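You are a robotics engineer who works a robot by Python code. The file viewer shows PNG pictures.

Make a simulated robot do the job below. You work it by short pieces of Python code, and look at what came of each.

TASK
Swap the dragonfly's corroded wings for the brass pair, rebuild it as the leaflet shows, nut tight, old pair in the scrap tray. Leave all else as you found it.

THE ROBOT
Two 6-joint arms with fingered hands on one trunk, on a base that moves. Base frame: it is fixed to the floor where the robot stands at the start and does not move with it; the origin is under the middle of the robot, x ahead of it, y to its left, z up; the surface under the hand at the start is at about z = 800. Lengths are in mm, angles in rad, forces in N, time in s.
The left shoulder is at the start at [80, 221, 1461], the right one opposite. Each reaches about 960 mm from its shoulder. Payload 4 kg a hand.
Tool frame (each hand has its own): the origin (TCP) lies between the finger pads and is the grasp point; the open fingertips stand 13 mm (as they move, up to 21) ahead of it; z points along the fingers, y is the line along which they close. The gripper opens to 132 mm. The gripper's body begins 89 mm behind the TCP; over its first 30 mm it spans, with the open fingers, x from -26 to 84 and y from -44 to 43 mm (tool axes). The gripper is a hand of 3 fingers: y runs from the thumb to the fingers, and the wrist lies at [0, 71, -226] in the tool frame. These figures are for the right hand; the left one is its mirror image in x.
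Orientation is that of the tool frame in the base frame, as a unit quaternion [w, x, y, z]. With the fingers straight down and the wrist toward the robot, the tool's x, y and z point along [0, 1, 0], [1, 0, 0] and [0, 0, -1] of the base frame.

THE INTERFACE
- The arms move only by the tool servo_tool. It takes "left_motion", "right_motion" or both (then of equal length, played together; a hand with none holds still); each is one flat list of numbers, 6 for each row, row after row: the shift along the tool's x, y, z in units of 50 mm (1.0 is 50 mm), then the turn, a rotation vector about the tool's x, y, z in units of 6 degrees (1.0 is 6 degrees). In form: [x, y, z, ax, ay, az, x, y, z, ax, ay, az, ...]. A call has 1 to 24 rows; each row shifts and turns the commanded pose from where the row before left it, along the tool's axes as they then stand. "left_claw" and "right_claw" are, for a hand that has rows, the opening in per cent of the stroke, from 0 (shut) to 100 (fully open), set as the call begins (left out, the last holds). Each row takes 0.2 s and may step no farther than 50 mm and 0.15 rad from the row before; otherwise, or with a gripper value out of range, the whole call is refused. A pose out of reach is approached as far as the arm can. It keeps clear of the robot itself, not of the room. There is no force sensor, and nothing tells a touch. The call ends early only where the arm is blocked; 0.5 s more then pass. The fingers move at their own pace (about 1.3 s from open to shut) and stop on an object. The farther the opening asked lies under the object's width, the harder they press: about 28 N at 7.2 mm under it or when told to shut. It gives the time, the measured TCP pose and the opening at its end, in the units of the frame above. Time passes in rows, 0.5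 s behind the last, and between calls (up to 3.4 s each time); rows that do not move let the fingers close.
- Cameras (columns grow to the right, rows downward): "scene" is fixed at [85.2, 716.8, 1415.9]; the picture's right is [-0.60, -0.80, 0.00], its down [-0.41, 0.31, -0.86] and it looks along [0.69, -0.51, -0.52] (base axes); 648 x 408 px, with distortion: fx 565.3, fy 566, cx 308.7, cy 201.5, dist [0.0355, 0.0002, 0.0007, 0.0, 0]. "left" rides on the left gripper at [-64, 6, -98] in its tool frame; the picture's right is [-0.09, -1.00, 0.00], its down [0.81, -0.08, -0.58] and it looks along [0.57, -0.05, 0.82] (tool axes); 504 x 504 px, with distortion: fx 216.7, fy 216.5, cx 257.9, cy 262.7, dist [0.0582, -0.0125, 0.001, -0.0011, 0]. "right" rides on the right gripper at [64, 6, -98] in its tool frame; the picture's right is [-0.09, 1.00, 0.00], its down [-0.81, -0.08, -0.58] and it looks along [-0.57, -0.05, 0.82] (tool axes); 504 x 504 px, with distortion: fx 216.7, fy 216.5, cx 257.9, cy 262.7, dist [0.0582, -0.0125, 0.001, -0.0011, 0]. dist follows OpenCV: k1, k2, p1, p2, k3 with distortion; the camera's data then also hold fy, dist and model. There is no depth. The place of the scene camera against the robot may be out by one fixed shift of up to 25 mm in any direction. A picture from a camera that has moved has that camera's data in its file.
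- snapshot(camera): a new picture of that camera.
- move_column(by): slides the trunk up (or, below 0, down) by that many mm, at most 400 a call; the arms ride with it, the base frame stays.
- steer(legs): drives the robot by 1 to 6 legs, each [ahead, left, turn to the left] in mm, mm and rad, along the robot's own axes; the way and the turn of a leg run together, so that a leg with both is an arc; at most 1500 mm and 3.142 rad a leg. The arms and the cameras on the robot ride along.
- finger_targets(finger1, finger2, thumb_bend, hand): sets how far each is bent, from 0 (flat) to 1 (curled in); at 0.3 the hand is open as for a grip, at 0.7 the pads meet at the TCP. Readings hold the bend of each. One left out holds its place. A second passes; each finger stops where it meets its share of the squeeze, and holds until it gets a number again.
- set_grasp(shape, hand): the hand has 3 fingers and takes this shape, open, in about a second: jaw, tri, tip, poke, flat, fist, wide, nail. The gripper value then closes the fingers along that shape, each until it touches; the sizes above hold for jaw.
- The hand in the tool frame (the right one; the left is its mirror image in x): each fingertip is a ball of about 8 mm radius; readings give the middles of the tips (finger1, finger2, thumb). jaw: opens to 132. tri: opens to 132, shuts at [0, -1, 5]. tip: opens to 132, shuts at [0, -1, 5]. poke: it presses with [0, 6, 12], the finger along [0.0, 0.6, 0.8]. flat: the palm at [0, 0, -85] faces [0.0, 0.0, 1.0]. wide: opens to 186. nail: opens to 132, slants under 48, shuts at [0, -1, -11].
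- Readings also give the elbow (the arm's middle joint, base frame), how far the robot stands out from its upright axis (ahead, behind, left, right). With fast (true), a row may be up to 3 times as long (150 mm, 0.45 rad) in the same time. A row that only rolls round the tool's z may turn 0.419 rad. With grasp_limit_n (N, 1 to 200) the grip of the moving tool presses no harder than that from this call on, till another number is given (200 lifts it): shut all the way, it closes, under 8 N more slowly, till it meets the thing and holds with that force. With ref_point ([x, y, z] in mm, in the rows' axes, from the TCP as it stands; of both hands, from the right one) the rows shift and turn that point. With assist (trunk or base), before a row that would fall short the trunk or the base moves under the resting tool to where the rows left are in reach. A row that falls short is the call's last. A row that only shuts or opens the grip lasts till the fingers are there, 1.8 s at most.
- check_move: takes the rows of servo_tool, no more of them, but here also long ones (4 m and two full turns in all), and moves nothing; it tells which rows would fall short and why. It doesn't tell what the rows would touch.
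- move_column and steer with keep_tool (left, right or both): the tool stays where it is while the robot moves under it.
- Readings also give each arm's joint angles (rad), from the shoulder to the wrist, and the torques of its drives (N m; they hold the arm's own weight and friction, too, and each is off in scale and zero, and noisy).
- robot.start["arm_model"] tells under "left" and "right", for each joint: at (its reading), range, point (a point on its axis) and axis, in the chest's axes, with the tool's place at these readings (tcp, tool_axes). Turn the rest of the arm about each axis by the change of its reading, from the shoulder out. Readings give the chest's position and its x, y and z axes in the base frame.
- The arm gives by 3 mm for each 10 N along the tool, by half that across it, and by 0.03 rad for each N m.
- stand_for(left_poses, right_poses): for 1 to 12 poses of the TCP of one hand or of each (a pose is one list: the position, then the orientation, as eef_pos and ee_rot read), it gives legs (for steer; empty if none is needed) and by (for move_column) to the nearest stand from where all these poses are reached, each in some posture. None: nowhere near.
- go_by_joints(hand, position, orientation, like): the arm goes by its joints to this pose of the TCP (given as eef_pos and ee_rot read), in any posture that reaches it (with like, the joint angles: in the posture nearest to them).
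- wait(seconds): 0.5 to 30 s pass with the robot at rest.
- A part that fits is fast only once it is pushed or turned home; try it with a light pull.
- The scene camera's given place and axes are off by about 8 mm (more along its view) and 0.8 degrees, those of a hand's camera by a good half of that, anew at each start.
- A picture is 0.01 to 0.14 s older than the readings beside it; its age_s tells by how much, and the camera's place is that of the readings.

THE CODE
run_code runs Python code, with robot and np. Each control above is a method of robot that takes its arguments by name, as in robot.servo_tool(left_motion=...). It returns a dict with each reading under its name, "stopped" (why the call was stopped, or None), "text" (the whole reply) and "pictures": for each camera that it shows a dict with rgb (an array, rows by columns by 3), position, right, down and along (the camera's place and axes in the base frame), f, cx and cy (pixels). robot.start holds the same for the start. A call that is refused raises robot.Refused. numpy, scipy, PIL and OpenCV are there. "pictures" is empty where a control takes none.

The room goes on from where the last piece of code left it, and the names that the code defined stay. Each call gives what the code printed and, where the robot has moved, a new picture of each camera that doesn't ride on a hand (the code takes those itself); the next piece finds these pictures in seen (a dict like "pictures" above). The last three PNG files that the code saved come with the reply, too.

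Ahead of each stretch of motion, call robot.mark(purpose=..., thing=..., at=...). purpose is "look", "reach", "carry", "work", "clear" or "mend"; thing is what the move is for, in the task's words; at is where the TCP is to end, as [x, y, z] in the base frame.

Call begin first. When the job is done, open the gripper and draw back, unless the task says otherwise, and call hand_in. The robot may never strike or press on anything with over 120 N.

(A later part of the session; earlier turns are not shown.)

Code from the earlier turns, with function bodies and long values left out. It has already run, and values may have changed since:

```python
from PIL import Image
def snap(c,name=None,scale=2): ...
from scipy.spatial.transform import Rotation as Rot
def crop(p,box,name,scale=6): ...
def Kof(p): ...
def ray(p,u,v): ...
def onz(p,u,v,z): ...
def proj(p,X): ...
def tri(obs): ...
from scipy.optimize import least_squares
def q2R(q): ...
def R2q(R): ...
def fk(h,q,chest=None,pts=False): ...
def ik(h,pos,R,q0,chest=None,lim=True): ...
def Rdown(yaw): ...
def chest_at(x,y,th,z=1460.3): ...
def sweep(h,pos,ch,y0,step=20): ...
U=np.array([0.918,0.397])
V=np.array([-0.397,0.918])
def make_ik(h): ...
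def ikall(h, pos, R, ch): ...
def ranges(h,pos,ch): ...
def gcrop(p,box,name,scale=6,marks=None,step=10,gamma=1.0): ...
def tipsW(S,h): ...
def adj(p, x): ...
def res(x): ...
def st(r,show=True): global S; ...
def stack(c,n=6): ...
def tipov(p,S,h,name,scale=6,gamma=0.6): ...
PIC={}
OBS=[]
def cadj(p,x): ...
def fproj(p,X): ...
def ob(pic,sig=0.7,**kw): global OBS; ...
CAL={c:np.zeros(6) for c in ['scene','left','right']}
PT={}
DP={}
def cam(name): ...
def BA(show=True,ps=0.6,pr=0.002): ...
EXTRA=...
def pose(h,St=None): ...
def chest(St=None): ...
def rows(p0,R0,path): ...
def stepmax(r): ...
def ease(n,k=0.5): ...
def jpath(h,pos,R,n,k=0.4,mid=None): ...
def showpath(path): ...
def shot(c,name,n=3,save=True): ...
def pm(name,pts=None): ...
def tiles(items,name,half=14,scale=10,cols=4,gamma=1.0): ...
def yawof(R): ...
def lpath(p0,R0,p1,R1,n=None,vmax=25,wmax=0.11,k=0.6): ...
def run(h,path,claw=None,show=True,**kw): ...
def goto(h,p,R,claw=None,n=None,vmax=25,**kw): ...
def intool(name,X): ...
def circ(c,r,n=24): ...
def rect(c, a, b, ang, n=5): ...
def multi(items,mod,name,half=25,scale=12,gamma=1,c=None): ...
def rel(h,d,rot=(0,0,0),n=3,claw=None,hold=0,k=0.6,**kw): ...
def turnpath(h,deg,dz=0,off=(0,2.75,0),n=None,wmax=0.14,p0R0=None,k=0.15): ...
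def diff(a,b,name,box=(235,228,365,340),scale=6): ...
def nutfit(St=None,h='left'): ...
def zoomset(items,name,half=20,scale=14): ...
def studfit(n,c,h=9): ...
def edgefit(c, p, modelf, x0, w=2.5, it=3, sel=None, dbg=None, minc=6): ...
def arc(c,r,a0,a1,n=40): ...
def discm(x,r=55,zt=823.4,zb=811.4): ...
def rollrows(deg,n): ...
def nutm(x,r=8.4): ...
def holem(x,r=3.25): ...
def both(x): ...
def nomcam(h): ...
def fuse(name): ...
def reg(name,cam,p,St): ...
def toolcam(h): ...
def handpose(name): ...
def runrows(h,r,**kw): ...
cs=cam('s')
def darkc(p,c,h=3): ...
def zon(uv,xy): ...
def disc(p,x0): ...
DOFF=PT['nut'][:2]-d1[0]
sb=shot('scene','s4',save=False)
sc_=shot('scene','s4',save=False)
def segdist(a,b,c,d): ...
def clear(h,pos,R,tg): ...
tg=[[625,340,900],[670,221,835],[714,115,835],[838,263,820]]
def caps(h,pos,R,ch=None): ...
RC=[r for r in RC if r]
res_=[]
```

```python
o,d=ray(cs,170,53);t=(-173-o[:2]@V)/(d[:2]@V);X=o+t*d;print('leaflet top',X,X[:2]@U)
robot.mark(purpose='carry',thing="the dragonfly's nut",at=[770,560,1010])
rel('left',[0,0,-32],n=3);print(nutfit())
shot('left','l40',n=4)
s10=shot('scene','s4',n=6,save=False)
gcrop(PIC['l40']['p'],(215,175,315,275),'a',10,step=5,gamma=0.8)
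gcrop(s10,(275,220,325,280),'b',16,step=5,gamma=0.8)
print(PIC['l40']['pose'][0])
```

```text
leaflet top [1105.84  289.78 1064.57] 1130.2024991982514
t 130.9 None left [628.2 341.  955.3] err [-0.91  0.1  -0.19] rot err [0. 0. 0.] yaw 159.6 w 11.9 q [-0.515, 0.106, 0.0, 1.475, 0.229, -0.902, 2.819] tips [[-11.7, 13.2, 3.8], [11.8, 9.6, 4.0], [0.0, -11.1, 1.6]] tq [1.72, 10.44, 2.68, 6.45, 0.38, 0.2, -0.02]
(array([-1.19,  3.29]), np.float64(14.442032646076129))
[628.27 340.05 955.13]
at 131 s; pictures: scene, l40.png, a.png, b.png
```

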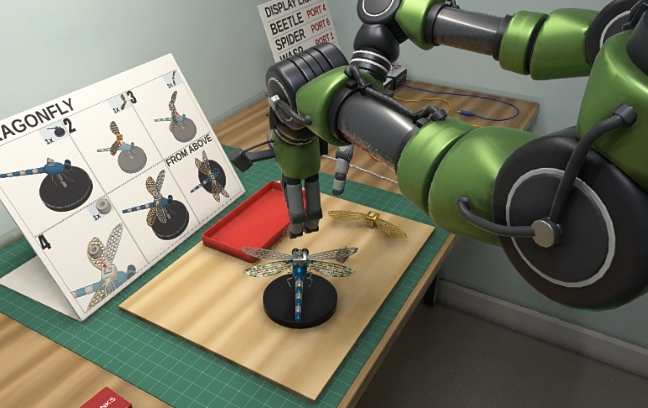

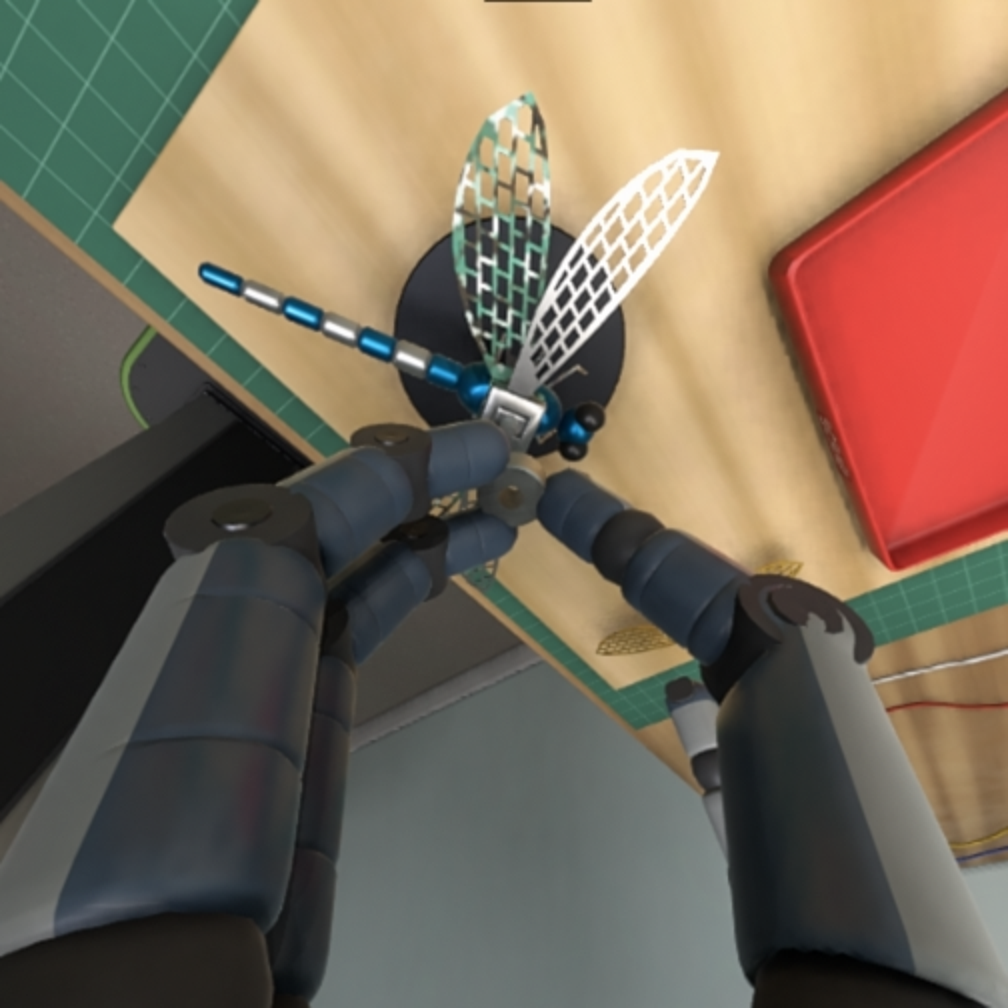

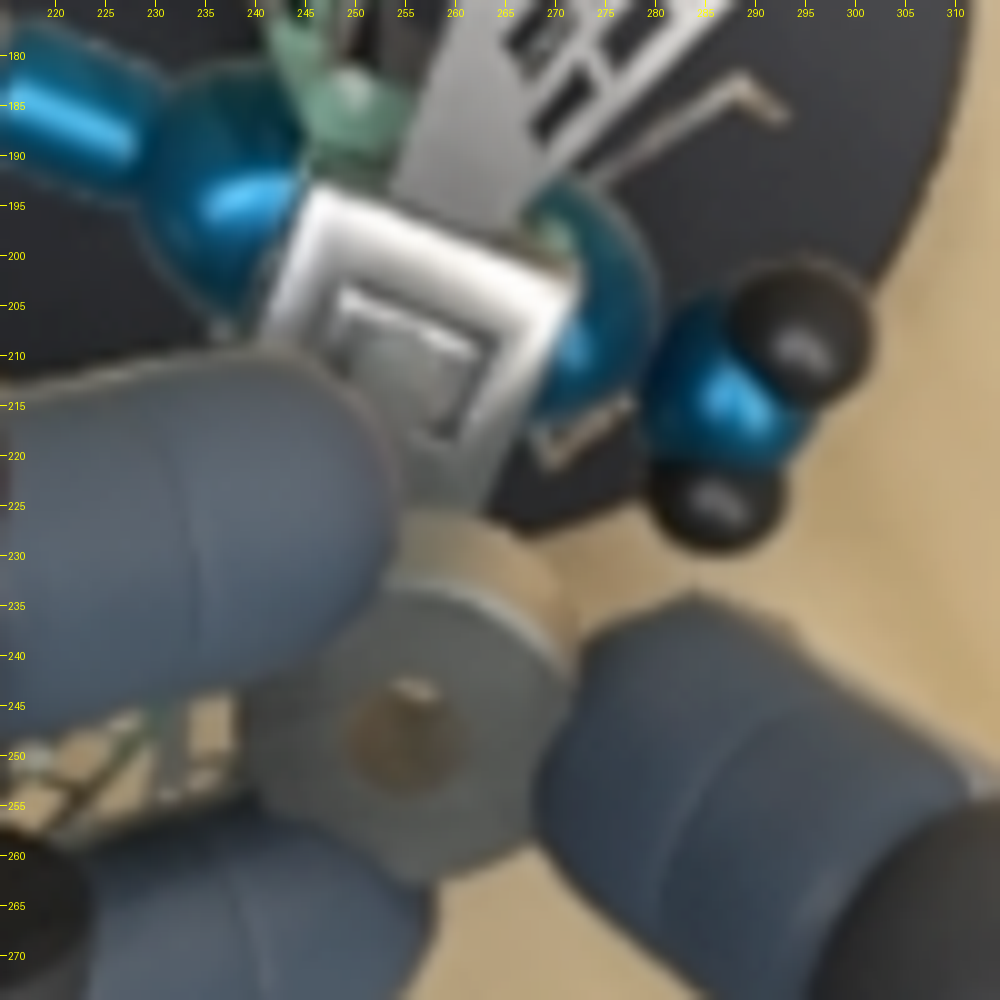

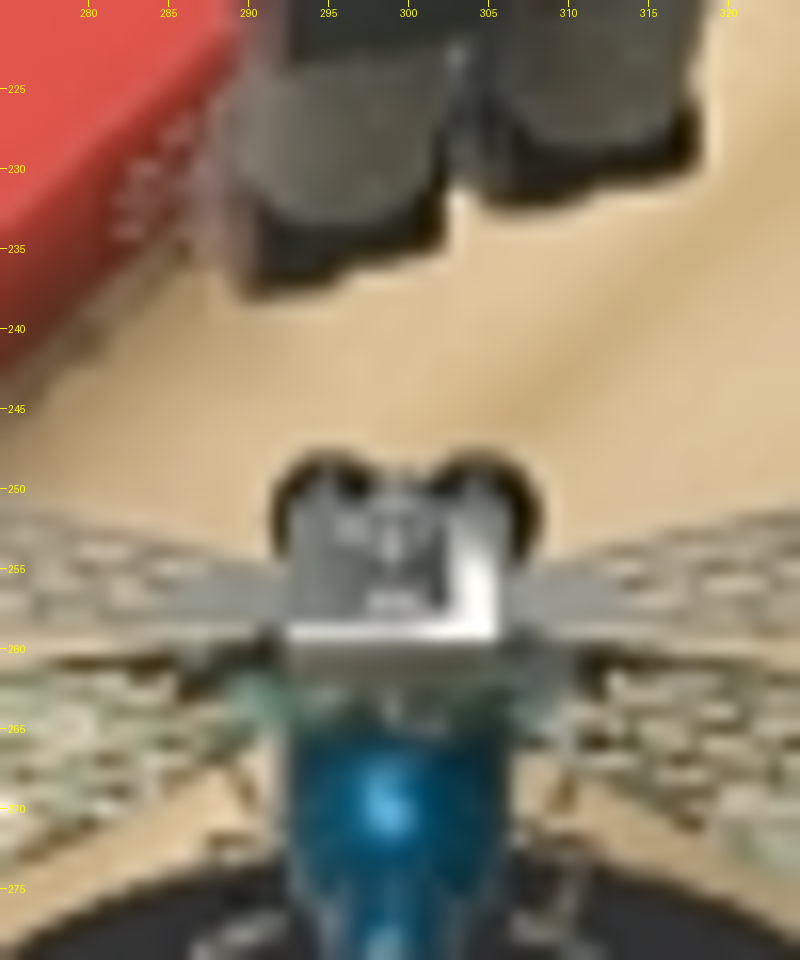

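```python
d10=disc(s10,[626,340]);C=d10[0]+DOFF;print(C)
tl=onz(cs,297.6,317.6,880.8);AX=np.degrees(np.arctan2(*(C-tl[:2])[::-1]));print('body',AX,np.linalg.norm(C-tl[:2]))
a=onz(cs,241.3,247.3,899);b=onz(cs,357.5,247.5,899);print('silver',np.degrees(np.arctan2(*(a-b)[1::-1]))-90,np.linalg.norm(a-b))
a=onz(cs,243,271.5,892.4);b=onz(cs,355,271,892.4);print('hind',np.degrees(np.arctan2(*(a-b)[1::-1]))-90,np.linalg.norm(a-b))
for n1,n2 in [('sF','sN'),('hF','hN'),('bF','bN')]: print(n1,np.degrees(np.arctan2(*(PT[n1]-PT[n2])[1::-1]))-90,np.linalg.norm(PT[n1]-PT[n2]))
n=14
pl=lpath(*pose('left'),[770,560,1010],Rdown(160),n,k=0.5)
pr=[pose('right')]*3+lpath(*pose('right'),[C[0],C[1],943],Rdown(-35),n-3,k=0.5)
rl=rows(*pose('left'),pl);rr=rows(*pose('right'),pr)
print([round(np.linalg.norm(a[0]-b[0])) for a,b in zip(pl,pr)])
print(min(segdist(a,b,a2,b2)-r-r2 for (p1,R1),(p2,R2) in zip(pl,pr) for a,b,r in caps('left',p1,R1) for a2,b2,r2 in caps('right',p2,R2)))
print(robot.check_move(left_motion=rl,right_motion=rr)['text'])
```

```text
[624.83 340.82]
body -37.30847697654909 104.43639891238541
silver -37.318632418018694 170.17454081937876
hind -36.74051869638625 156.77237149486623
sF -67.18048680995238 170.24925000577758
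hF -67.48151465547737 156.29823644460132
bF -67.23590686033485 155.63212665577666
[193, 203, 215, 219, 222, 225, 229, 233, 239, 245, 252, 259, 266, 271]
65.95751362367619
every row is in reach
left fingertips at the last pose, as now bent (base frame): [[763.0, 576.0, 1006.0], [759.0, 552.0, 1006.0], [782.0, 556.0, 1008.0]]
right fingertips at the last pose, as now bent (base frame): [[694.0, 309.0, 937.0], [680.0, 289.0, 937.0], [566.0, 385.0, 938.0]]
at 131 s; pictures: scene
```

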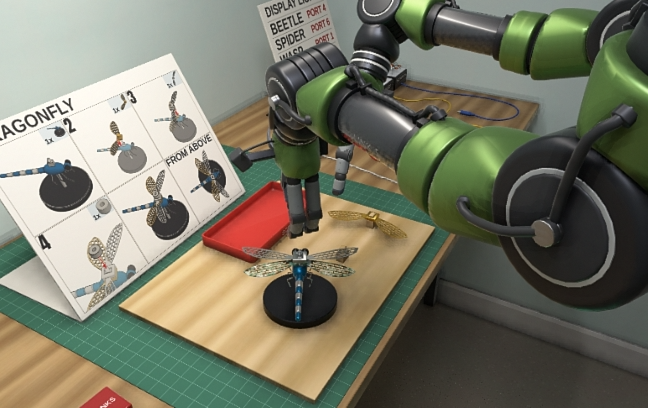

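```python
pr=[pose('right')]*2+lpath(*pose('right'),[C[0],C[1],943],Rdown(-37.3),n-2,k=0.5);rr=rows(*pose('right'),pr)
robot.mark(purpose='reach',thing="the silver wings",at=[float(C[0]),float(C[1]),943])
st(robot.servo_tool(left_motion=rl,right_motion=rr,right_claw=30));print(S['right_fingertips'],nutfit())
shot('right','r3',n=4);shot('left','l41',n=2,save=False)
s11=shot('scene','s4',n=4,save=False)
gcrop(PIC['r3']['p'],(200,160,320,280),'a',9,step=5,gamma=0.8)
print(PIC['r3']['pose'][0])
```

```text
t 135.2 stopped None base [156.3, 175.2, 0.408] chest [161.1, 181.4, 1583.8]
left [770.0, 560.4, 1011.2] yaw 160.0 z [-0.001, 0.002, -1.0] w 11.9 jaw q [-0.119, 0.606, 0.0, 0.906, 0.48, -0.974, 2.339]
right [626.1, 341.0, 941.8] yaw -37.7 z [-0.001, 0.002, -1.0] w 39.7 jaw q [-0.26, 0.23, 0.0, 1.281, 0.679, -1.676, 1.342]
[[12.7, 25.7, 4.8], [-11.7, 26.7, 4.3], [0.6, -28.8, 3.9]] (array([-1.19,  3.29]), np.float64(14.442032646076129))
[626.17 341.35 941.67]
at 135 s; pictures: scene, r3.png, a.png
```

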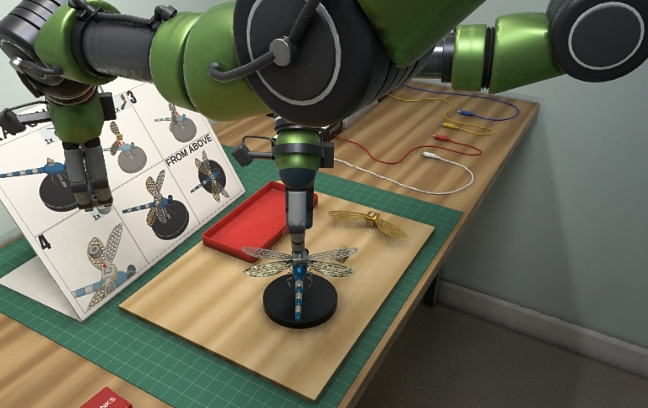

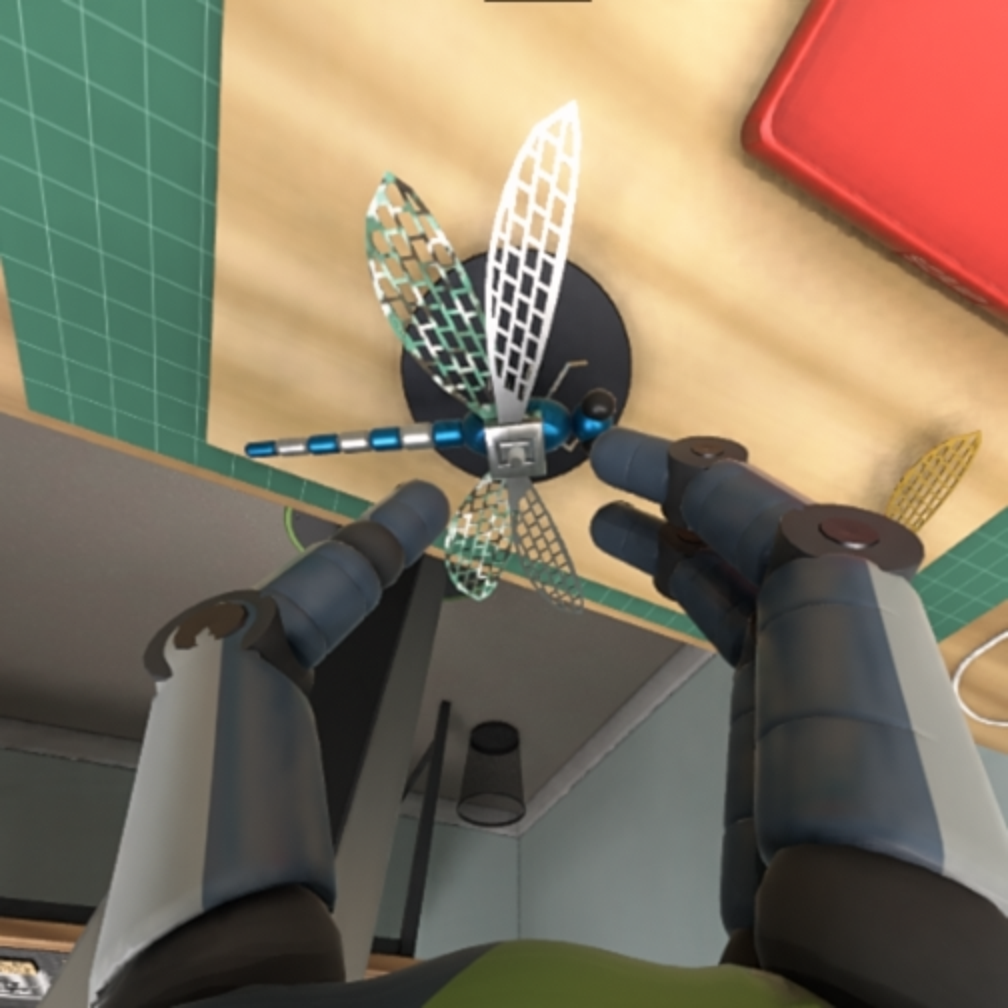

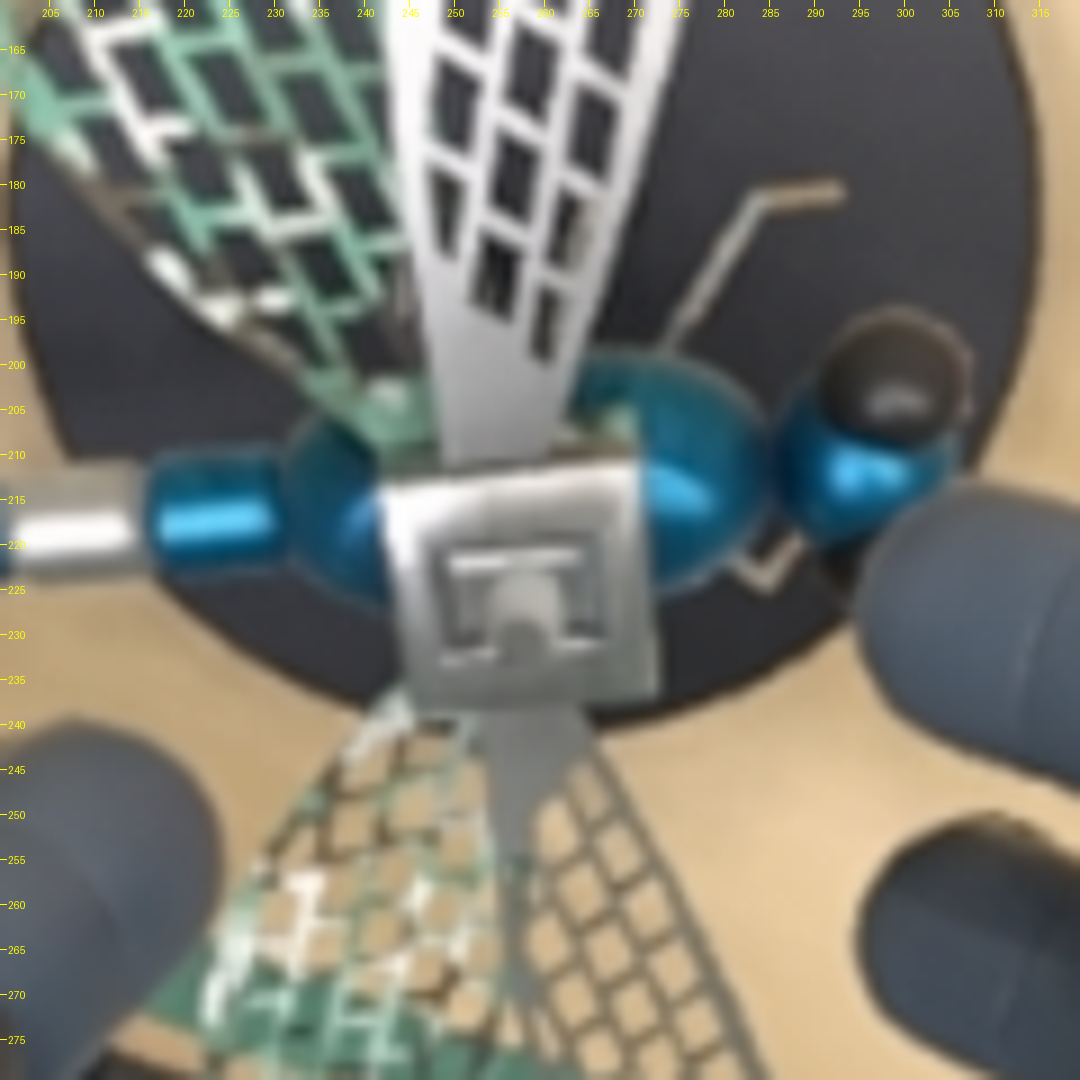

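```python
reg('s10','scene',s10,S)
Q=Rot.from_euler('z',30,degrees=True).as_matrix();N0=np.r_[PT['nut'][:2],0]
for k in ['sF','sN','hF','hN','tail','eyeF','eyeN']: PT[k+'2']=Q@(PT[k]-N0)+np.r_[C,0]
tiles([('r3',k) for k in ['sF2','sN2','hF2','hN2','tail2','eyeF2','bc2','bF']]+[('l40',k) for k in ['sF2','hF2','tail2','eyeF2','eyeN2','bc2','bc1','bN']],'a',half=12,scale=12)
tiles([('s10',k) for k in ['sF2','sN2','hF2','hN2','tail2','eyeF2','eyeN2']],'b',half=8,scale=18)
Image.fromarray(PIC['l41']['p']['rgb']).resize((1008,1008)).save('c.png')
```

```text
at 135 s; pictures: a.png, b.png, c.png
```

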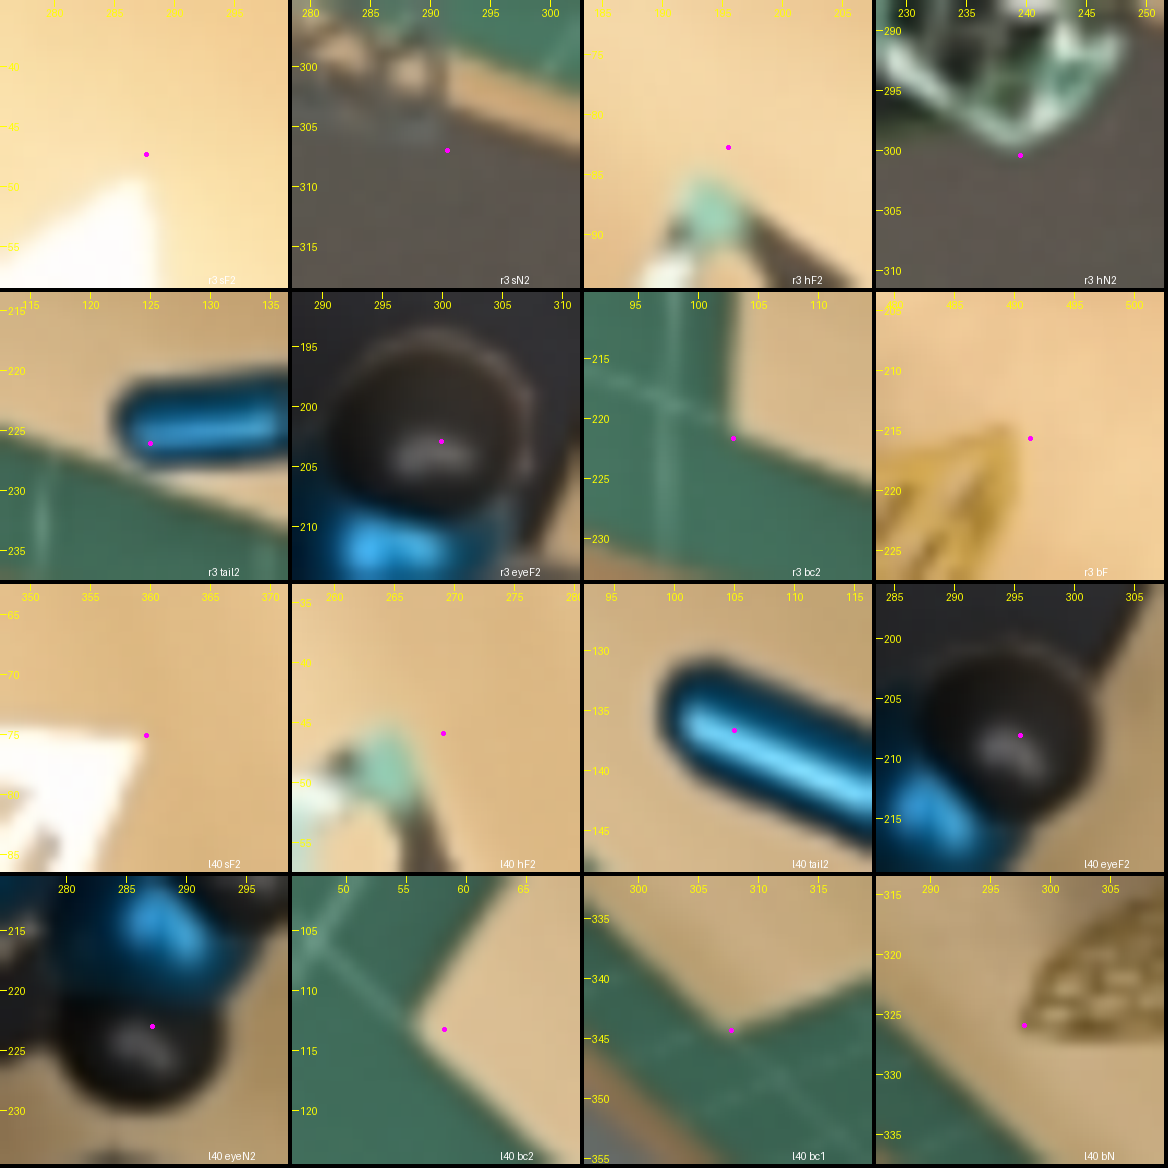

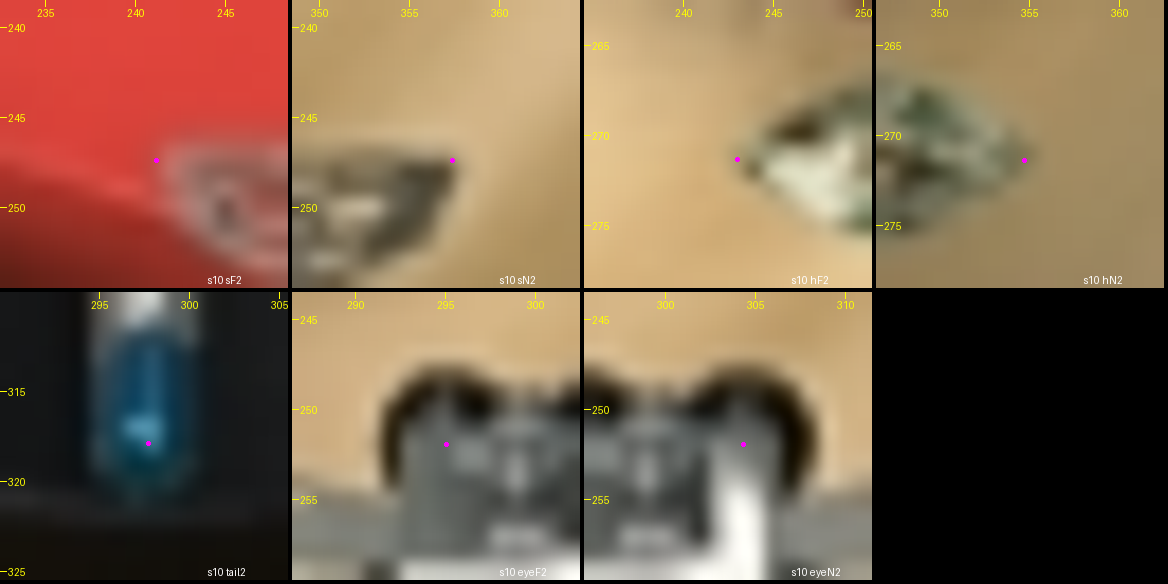

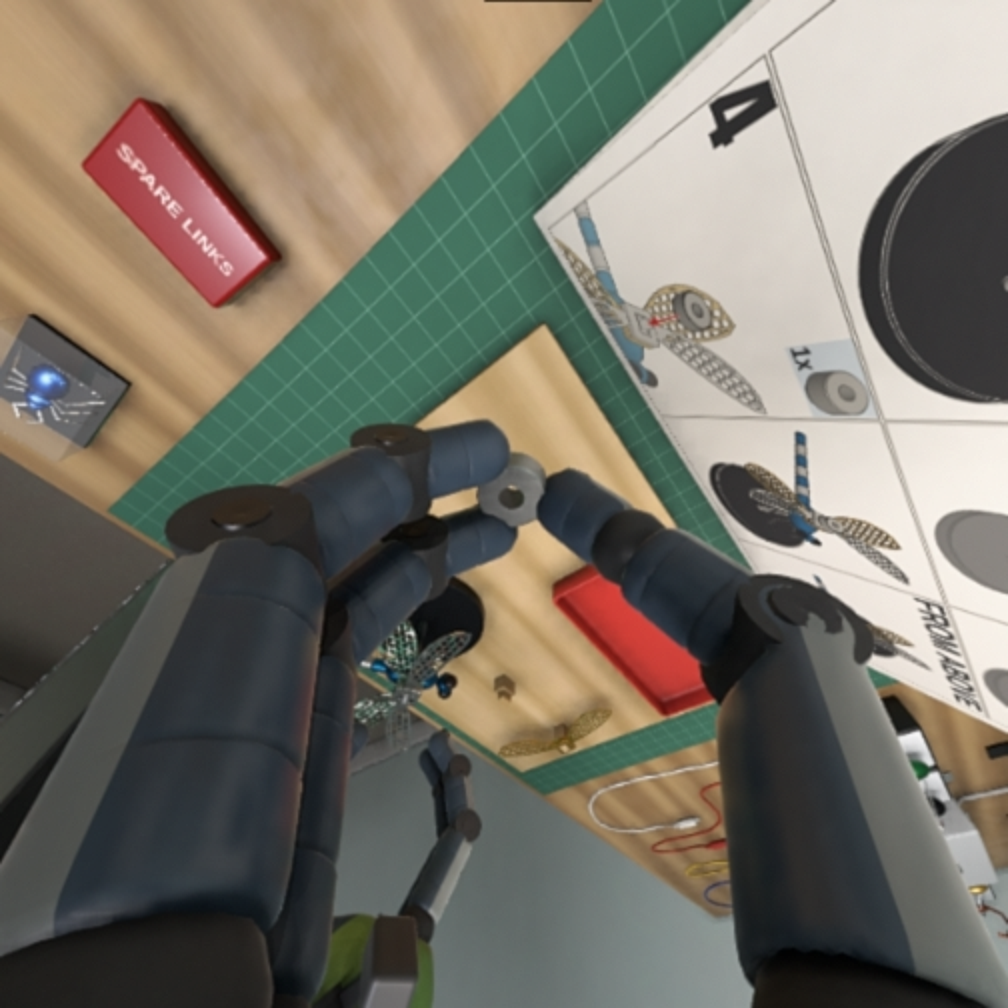

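```python
ob('r3',0.5,sF2=(287.5,48.8,0.8),sN2=(291,306.3,1),hF2=(193.8,84.8,0.8),hN2=(239.3,300.3,0.8),tail2=(125.9,224.5),eyeF2=(298.8,201.6),bc2=(103,221.5),bF=(490,214.2),
   A2=(241.8,213.3),B2=(270.2,210.3),C2=(272.7,236.8),D2=(244.5,239))
ob('l40',0.5,sF2=(359.6,75.4,0.8),hF2=(265,45,0.8),tail2=(103.3,135.6),eyeF2=(294.4,207.7),eyeN2=(286.3,223.3),bc2=(55.7,112.8),bc1=(307.7,344.3),bN=(297.5,326.2),A2=(245.3,192.6),B2=(272.2,202.8))
ob('s10',0.5,sF2=(241.3,246.8),sN2=(357.8,247.2),hF2=(242.9,271.7),hN2=(355.1,271.1),tail2=(297.6,317.8),eyeF2=(295.2,251.6),eyeN2=(304.6,251.5),A2=(292.3,259.5),D2=(305.7,259.6))
T=PIC['r3']['pose'][0]+np.array(S['right_fingertips'])@PIC['r3']['pose'][1].T
tipov(cam('r3'),S,'right','c')
EXTRA+=[lambda:np.array([PT[k+'2'][2]-PT[k][2] for k in ['sF','sN','hF','hN','tail','eyeF','eyeN']])/0.5,lambda:np.array([PT['A2'][2]-PT[k][2] for k in ['B2','D2']])/0.3]
BA(ps=0.55,pr=0.0015);print({k:v[:3] for k,v in DP.items() if np.abs(v).sum()>0.01})
TC={h:toolcam(h) for h in ['left','right']}
zs=np.mean([PT[k][2] for k in ['A2','B2','D2']]);Cc=onz(cam('r3'),272.7,236.8,zs)
H=np.array([PT['A2'],PT['B2'],Cc,PT['D2']]);print(H,H.mean(0),[np.linalg.norm(H[i]-H[(i+1)%4]).round(2) for i in range(4)])
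print(intool('r3',H),intool('r3',H.mean(0)),handpose('r3')[0])
for k in ['sF2','sN2','hF2','hN2','eyeF2','eyeN2','tail2']: print(k,intool('r3',PT[k]))
```

```text
scene [-8.93 12.58 21.58] [-0.81  0.19  0.29] sd [1.77 1.93 1.28]
left [-2.2   1.25  6.66] [-0.11  0.2  -0.65] sd [0.38 0.33 0.47]
right [-1.19  1.02 -0.61] [ 0.33  0.03 -0.02] sd [0.59 0.49 0.54]
      A2 [622.36 354.62 901.94] [0.43 0.46 0.76] r3:0.3 l40:0.3 s10:0.1
      B2 [638.01 343.25 901.95] [0.43 0.52 0.81] r3:0.1 l40:0.1
      D2 [610.15 339.73 901.98] [0.51 0.55 0.75] r3:0.1 s10:0.2
      bF [775.97 168.54 830.79] [0.56 0.69 1.02] s:0.4 r1:0.7 l2:0.1 r2:0.0 l3:0.1 r3:0.2
      bN [632.19 108.32 830.2 ] [0.62 0.78 0.9 ] s:0.3 r0:0.5 r1:0.3 r2:0.1 l3:0.1 l40:0.1
     bc1 [641.29  25.46 811.45] [0.63 0.85 0.82] s:0.2 r0:0.4 r1:0.4 l2:0.4 r2:0.2 l3:0.4 l40:0.3
     bc2 [472.53 430.11 811.54] [0.75 0.46 0.84] s:1.1 r1:0.4 l3:0.1 r3:0.2 l40:0.2
     bc3 [785.32 560.83 811.51] [1.15 0.77 0.93] s:0.1 r1:0.2
    box1 [641.79 629.42 818.94] [1.71 0.73 2.21] s:0.4 l0:1.4
    box2 [597.7  615.1  819.18] [1.5  0.66 2.18] s:0.2 l0:0.5
    bpeg [714.08 115.48 836.14] [0.61 0.83 1.26] s:0.1 r1:0.3 r2:0.1
    eyeF [634.43 323.85 884.06] [0.41 0.48 0.69] l2:0.1 r2:0.4 r1:0.4 l3:0.1 l4:0.2
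   eyeF2 [653.63 327.97 884.11] [0.44 0.54 0.77] r3:0.3 l40:0.1 s10:0.5
    eyeN [621.61 318.67 884.25] [0.4  0.48 0.68] s:0.1 r1:0.4 l2:0.3 r2:0.6 l3:0.4 l4:0.5
   eyeN2 [645.16 316.38 884.31] [0.52 0.64 0.77] l40:0.1 s10:0.3
      hF [678.49 402.96 892.34] [0.73 0.52 0.96] s:0.7 r1:1.0 l2:0.8 l3:0.5
     hF2 [651.07 418.29 892.35] [0.49 0.42 0.9 ] r3:0.3 l40:0.0 s10:0.5
      hN [534.29 343.16 893.2 ] [0.55 0.57 0.76] s:0.3 r1:0.9 l2:0.7 r2:0.3 l3:0.4
     hN2 [556.79 293.76 893.29] [0.7  0.77 0.77] r3:0.2 s10:0.1
    leaf [794.69 614.73 803.76] [2.56 0.84 2.36] s:0.4 l0:0.7
     mat [651.94 -66.24 802.64] [0.93 1.57 1.36] s:0.1 r0:0.3 l2:0.1 l3:0.1
     nut [616.05 349.98 912.27] [0.35 0.47 0.82] s:0.2 r1:0.4 l2:0.1 l3:0.2 l4:0.2
     peg [669.77 221.39 836.02] [0.51 0.58 0.81] s:0.4 l2:0.3 r2:0.3 r1:0.2 l3:0.3
    plug [ 869.53 -179.36  804.62] [2.63 3.26 2.92] s:0.2 r0:0.3 r1:0.4
      sF [702.91 362.79 899.67] [0.84 0.65 0.99] s:0.8 r1:0.3 l2:0.3 l3:0.1
     sF2 [693.83 395.01 899.75] [0.56 0.44 0.98] r3:0.4 l40:0.4 s10:0.2
      sN [546.36 296.73 899.36] [0.75 0.97 0.97] s:0.4 r1:0.2 l2:0.3
     sN2 [590.64 259.63 899.37] [0.78 0.96 0.94] r3:0.2 s10:0.1
     tab [ 889.55 -656.42  800.17] [3.28 6.91 2.95] s:0.1 r0:0.5 r1:0.1 l3:0.1
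    tail [575.3  446.74 880.76] [0.5  0.45 0.73] s:0.1 r1:0.7 l2:0.2
   tail2 [541.55 404.66 880.68] [0.55 0.41 0.7 ] r3:0.2 l40:0.1 s10:0.2
known [0.4, 0.6, 0.3, 2.1, 2.0, 0.6, 0.5, 0.5, 1.0, 1.1, 2.9, 1.4, 1.8, 0.8, 0.8, 0.4, 0.3, 0.2, 0.5, 2.3, 0.3, 0.6, 0.2, 0.6, 0.8, 2.1, 0.4]
{'r0': array([-0.06, -0.1 , -0.02]), 'l0': array([-0.17,  0.03, -0.13]), 'r1': array([ 0.22, -0.29, -0.1 ]), 'l2': array([0.16, 0.22, 0.48]), 'r2': array([ 0.01,  0.42, -0.13]), 'l3': array([-0.78, -0.25, -0.32]), 'l4': array([0.12, 0.18, 0.04]), 'l40': array([ 0.44, -0.18,  0.55]), 'r3': array([ 0.14,  0.56, -0.44])}
[[622.36 354.62 901.94]
 [638.01 343.25 901.95]
 [626.23 327.06 901.96]
 [610.15 339.73 901.98]] [624.19 341.16 901.96] [np.float64(19.34), np.float64(20.02), np.float64(20.47), np.float64(19.26)]
[[  8.4  -11.24  40.46]
 [  8.97   8.09  40.45]
 [-11.04   8.66  40.41]
 [-10.85 -11.8   40.39]] [-1.13 -1.57 40.43] [626.1  341.05 942.38]
sF2 [84.06 20.61 42.73]
sN2 [-86.16  21.73  42.91]
hF2 [ 76.33 -27.46  50.13]
hN2 [-79.86 -25.92  49.01]
eyeF2 [ 6.41 29.8  58.28]
eyeN2 [-7.94 30.18 58.06]
tail2 [  -1.44 -105.78   61.73]
at 135 s; pictures: c.png
```

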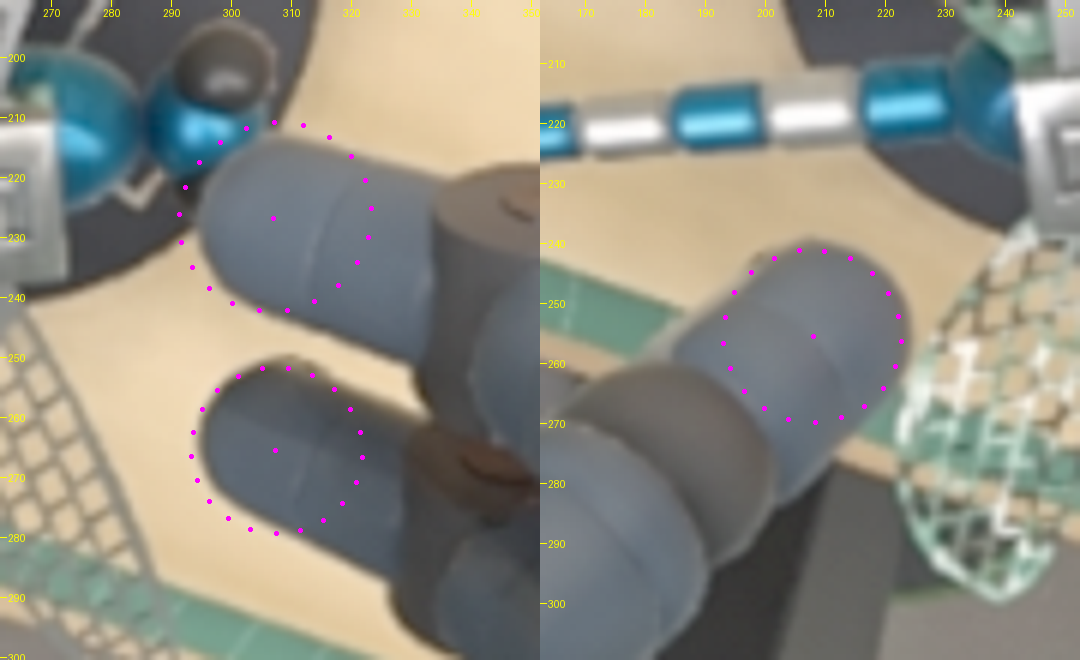

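```python
robot.mark(purpose='reach',thing="the silver wings",at=[624,341,904])
rel('right',[-1.1,-1.5,38.3],rot=(0,0,-0.4),n=5,claw=22)
shot('right','r4',n=3,save=False)
s12=shot('scene','s4',n=3,save=False)
gcrop(PIC['r4']['p'],(200,190,320,300),'a',9,pm('r4',['A2','B2','D2','eyeF2']),step=5,gamma=0.8)
tiles([('r4',k) for k in ['sF2','sN2','hF2','hN2','tail2','eyeF2','bc2','bF']],'b',half=12,scale=12)
print(PIC['r4']['pose'][0])
```

```text
t 136.6 None right [625.3 340.6 904.7] err [ 1.09 -0.52  1.2 ] rot err [-0.36 -0.31  0.11] yaw -37.2 w 28.6 q [-0.265, 0.257, 0.0, 1.136, 0.667, -1.583, 1.267] tips [[12.0, 23.1, 6.6], [-11.9, 23.1, 5.5], [0.7, -23.0, 3.8]] tq [1.0, 12.74, 0.83, 8.25, 0.43, -0.07, 0.48]
[625.03 341.12 903.64]
at 137 s; pictures: scene, a.png, b.png
```

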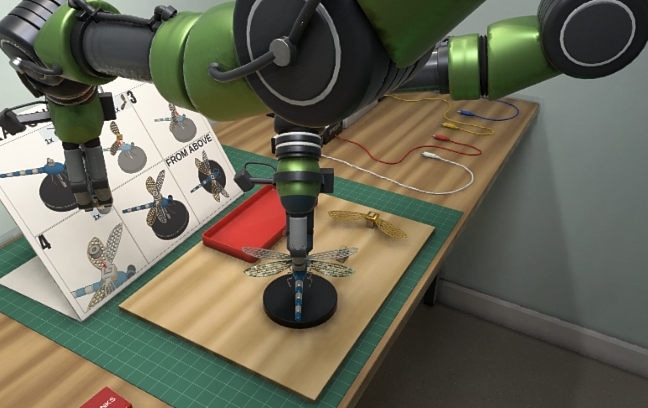

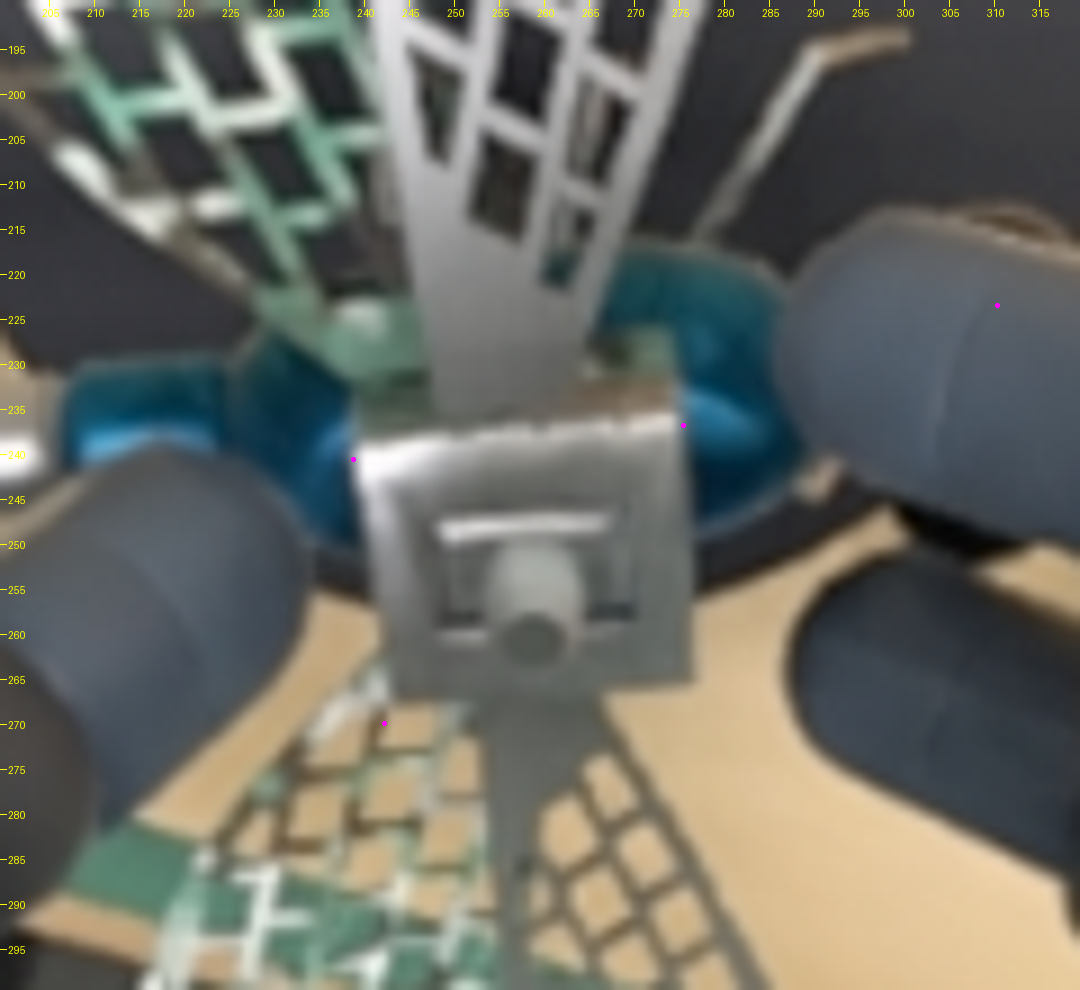

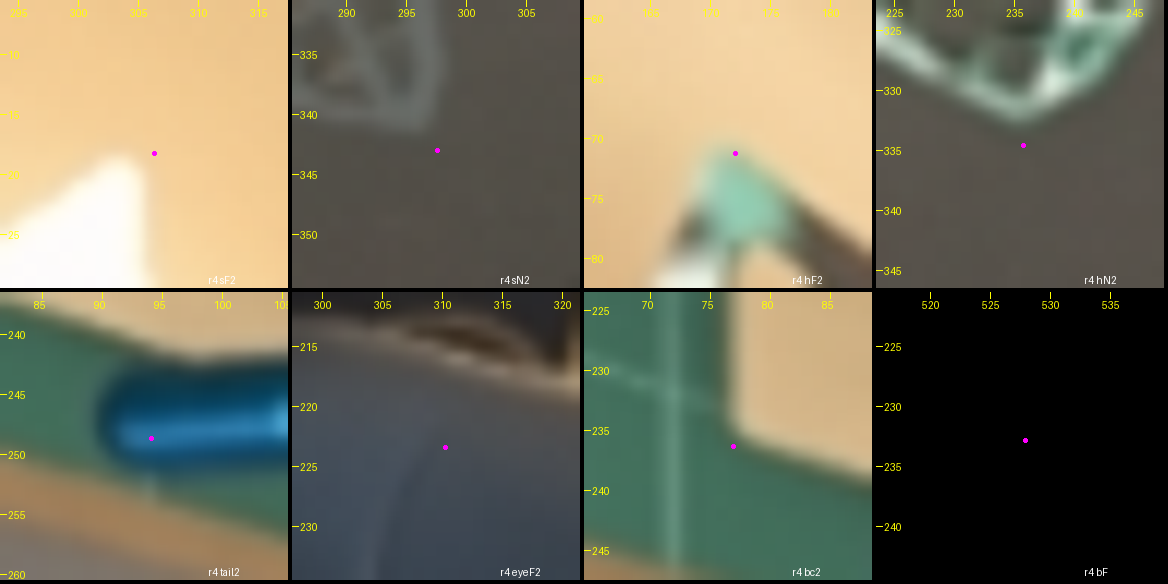

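```python
ob('r4',0.5,sF2=(304.6,17.7,0.8),sN2=(297,341.6,0.8),hF2=(170.8,70,0.8),hN2=(235.6,333,0.8),tail2=(94.8,246.8),bc2=(76.8,235.5),A2=(238.8,239.3),B2=(274.8,235.5),C2=(276.6,265.3),D2=(243,267.7))
def pnp(name,show=True):
    os_=[o for o in OBS if o[0]==name and o[1] in PT];base=cadj(PIC[name]['p'],CAL[PIC[name]['cam']])
    X=np.array([PT[o[1]] for o in os_]);uv=np.array([o[2] for o in os_]);sg=np.array([[o[3]] for o in os_])
    o=least_squares(lambda x:np.r_[((fproj(cadj(base,x),X)-uv)/sg).ravel(),x/([1.]*3+[.003]*3)],np.zeros(6),x_scale=[1,1,1,.003,.003,.003],loss='soft_l1',f_scale=2);DP[name]=o.x
    if show: print(name,o.x[:3],np.degrees(o.x[3:]),{a[1]:round(float(np.linalg.norm(fproj(cam(name),PT[a[1]])[0]-a[2])),1) for a in os_})
BA(show=False,ps=0.55,pr=0.0015);TC={h:toolcam(h) for h in ['left','right']};print(CAL['right'],DP['r4'],DP['r3'])
H=np.array([PT[k] for k in ['A2','B2','C2','D2']]);print(H,H.mean(0),[np.linalg.norm(H[i]-H[(i+1)%4]).round(2) for i in range(4)])
print(intool('r4',H),intool('r4',H.mean(0)),handpose('r4')[0])
for k in ['sF2','sN2','hF2','hN2','tail2']: print(k,intool('r4',PT[k]))
```

```text
[-1.16  1.1  -0.72  0.01  0.   -0.  ] [ 0.19  0.54 -0.35 -0.    0.   -0.  ] [ 0.11  0.36 -0.24 -0.    0.    0.  ]
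[[622.38 354.49 901.63]
 [637.96 343.19 901.65]
 [625.05 325.6  898.27]
 [610.56 339.58 901.63]] [623.99 340.71 900.79] [np.float64(19.25), np.float64(22.09), np.float64(20.41), np.float64(19.02)]
[[  9.38 -10.38   2.58]
 [  9.8    8.86   2.69]
 [-12.02   9.18   6.09]
 [ -9.63 -10.79   2.59]] [-0.62 -0.78  3.49] [624.97 340.75 904.29]
sF2 [84.84 21.92  4.69]
sN2 [-85.35  21.57   5.2 ]
hF2 [ 77.6  -26.26  11.57]
hN2 [-78.56 -25.95  11.05]
tail2 [   0.6  -105.22   23.27]
at 137 s; pictures: none, as the robot has not moved
```

```python
rel('right',[0,-0.7,0.6],n=1,claw=0,hold=4,grasp_limit_n=12)
shot('right','r5',n=3,save=False)
s13=shot('scene','s4',n=3,save=False)
gcrop(PIC['r5']['p'],(200,190,320,300),'a',9,pm('r5',['A2','B2','D2']),step=5,gamma=0.8)
diff(PIC['r4']['p'],PIC['r5']['p'],'b',box=(80,0,400,360),scale=3)
diff(s12,s13,'c')
```

```text
t 138.3 None right [625.2 341.8 904.4] err [0.46 0.78 0.3 ] rot err [0. 0. 0.] yaw -37.2 w 15.9 q [-0.267, 0.258, 0.0, 1.129, 0.667, -1.58, 1.265] tips [[12.0, 14.6, 5.3], [-12.2, 14.4, 5.1], [0.0, -17.1, 3.6]] tq [0.98, 14.54, 0.54, 8.24, 0.42, -0.02, 0.43]
at 138 s; pictures: scene, a.png, b.png, c.png
```

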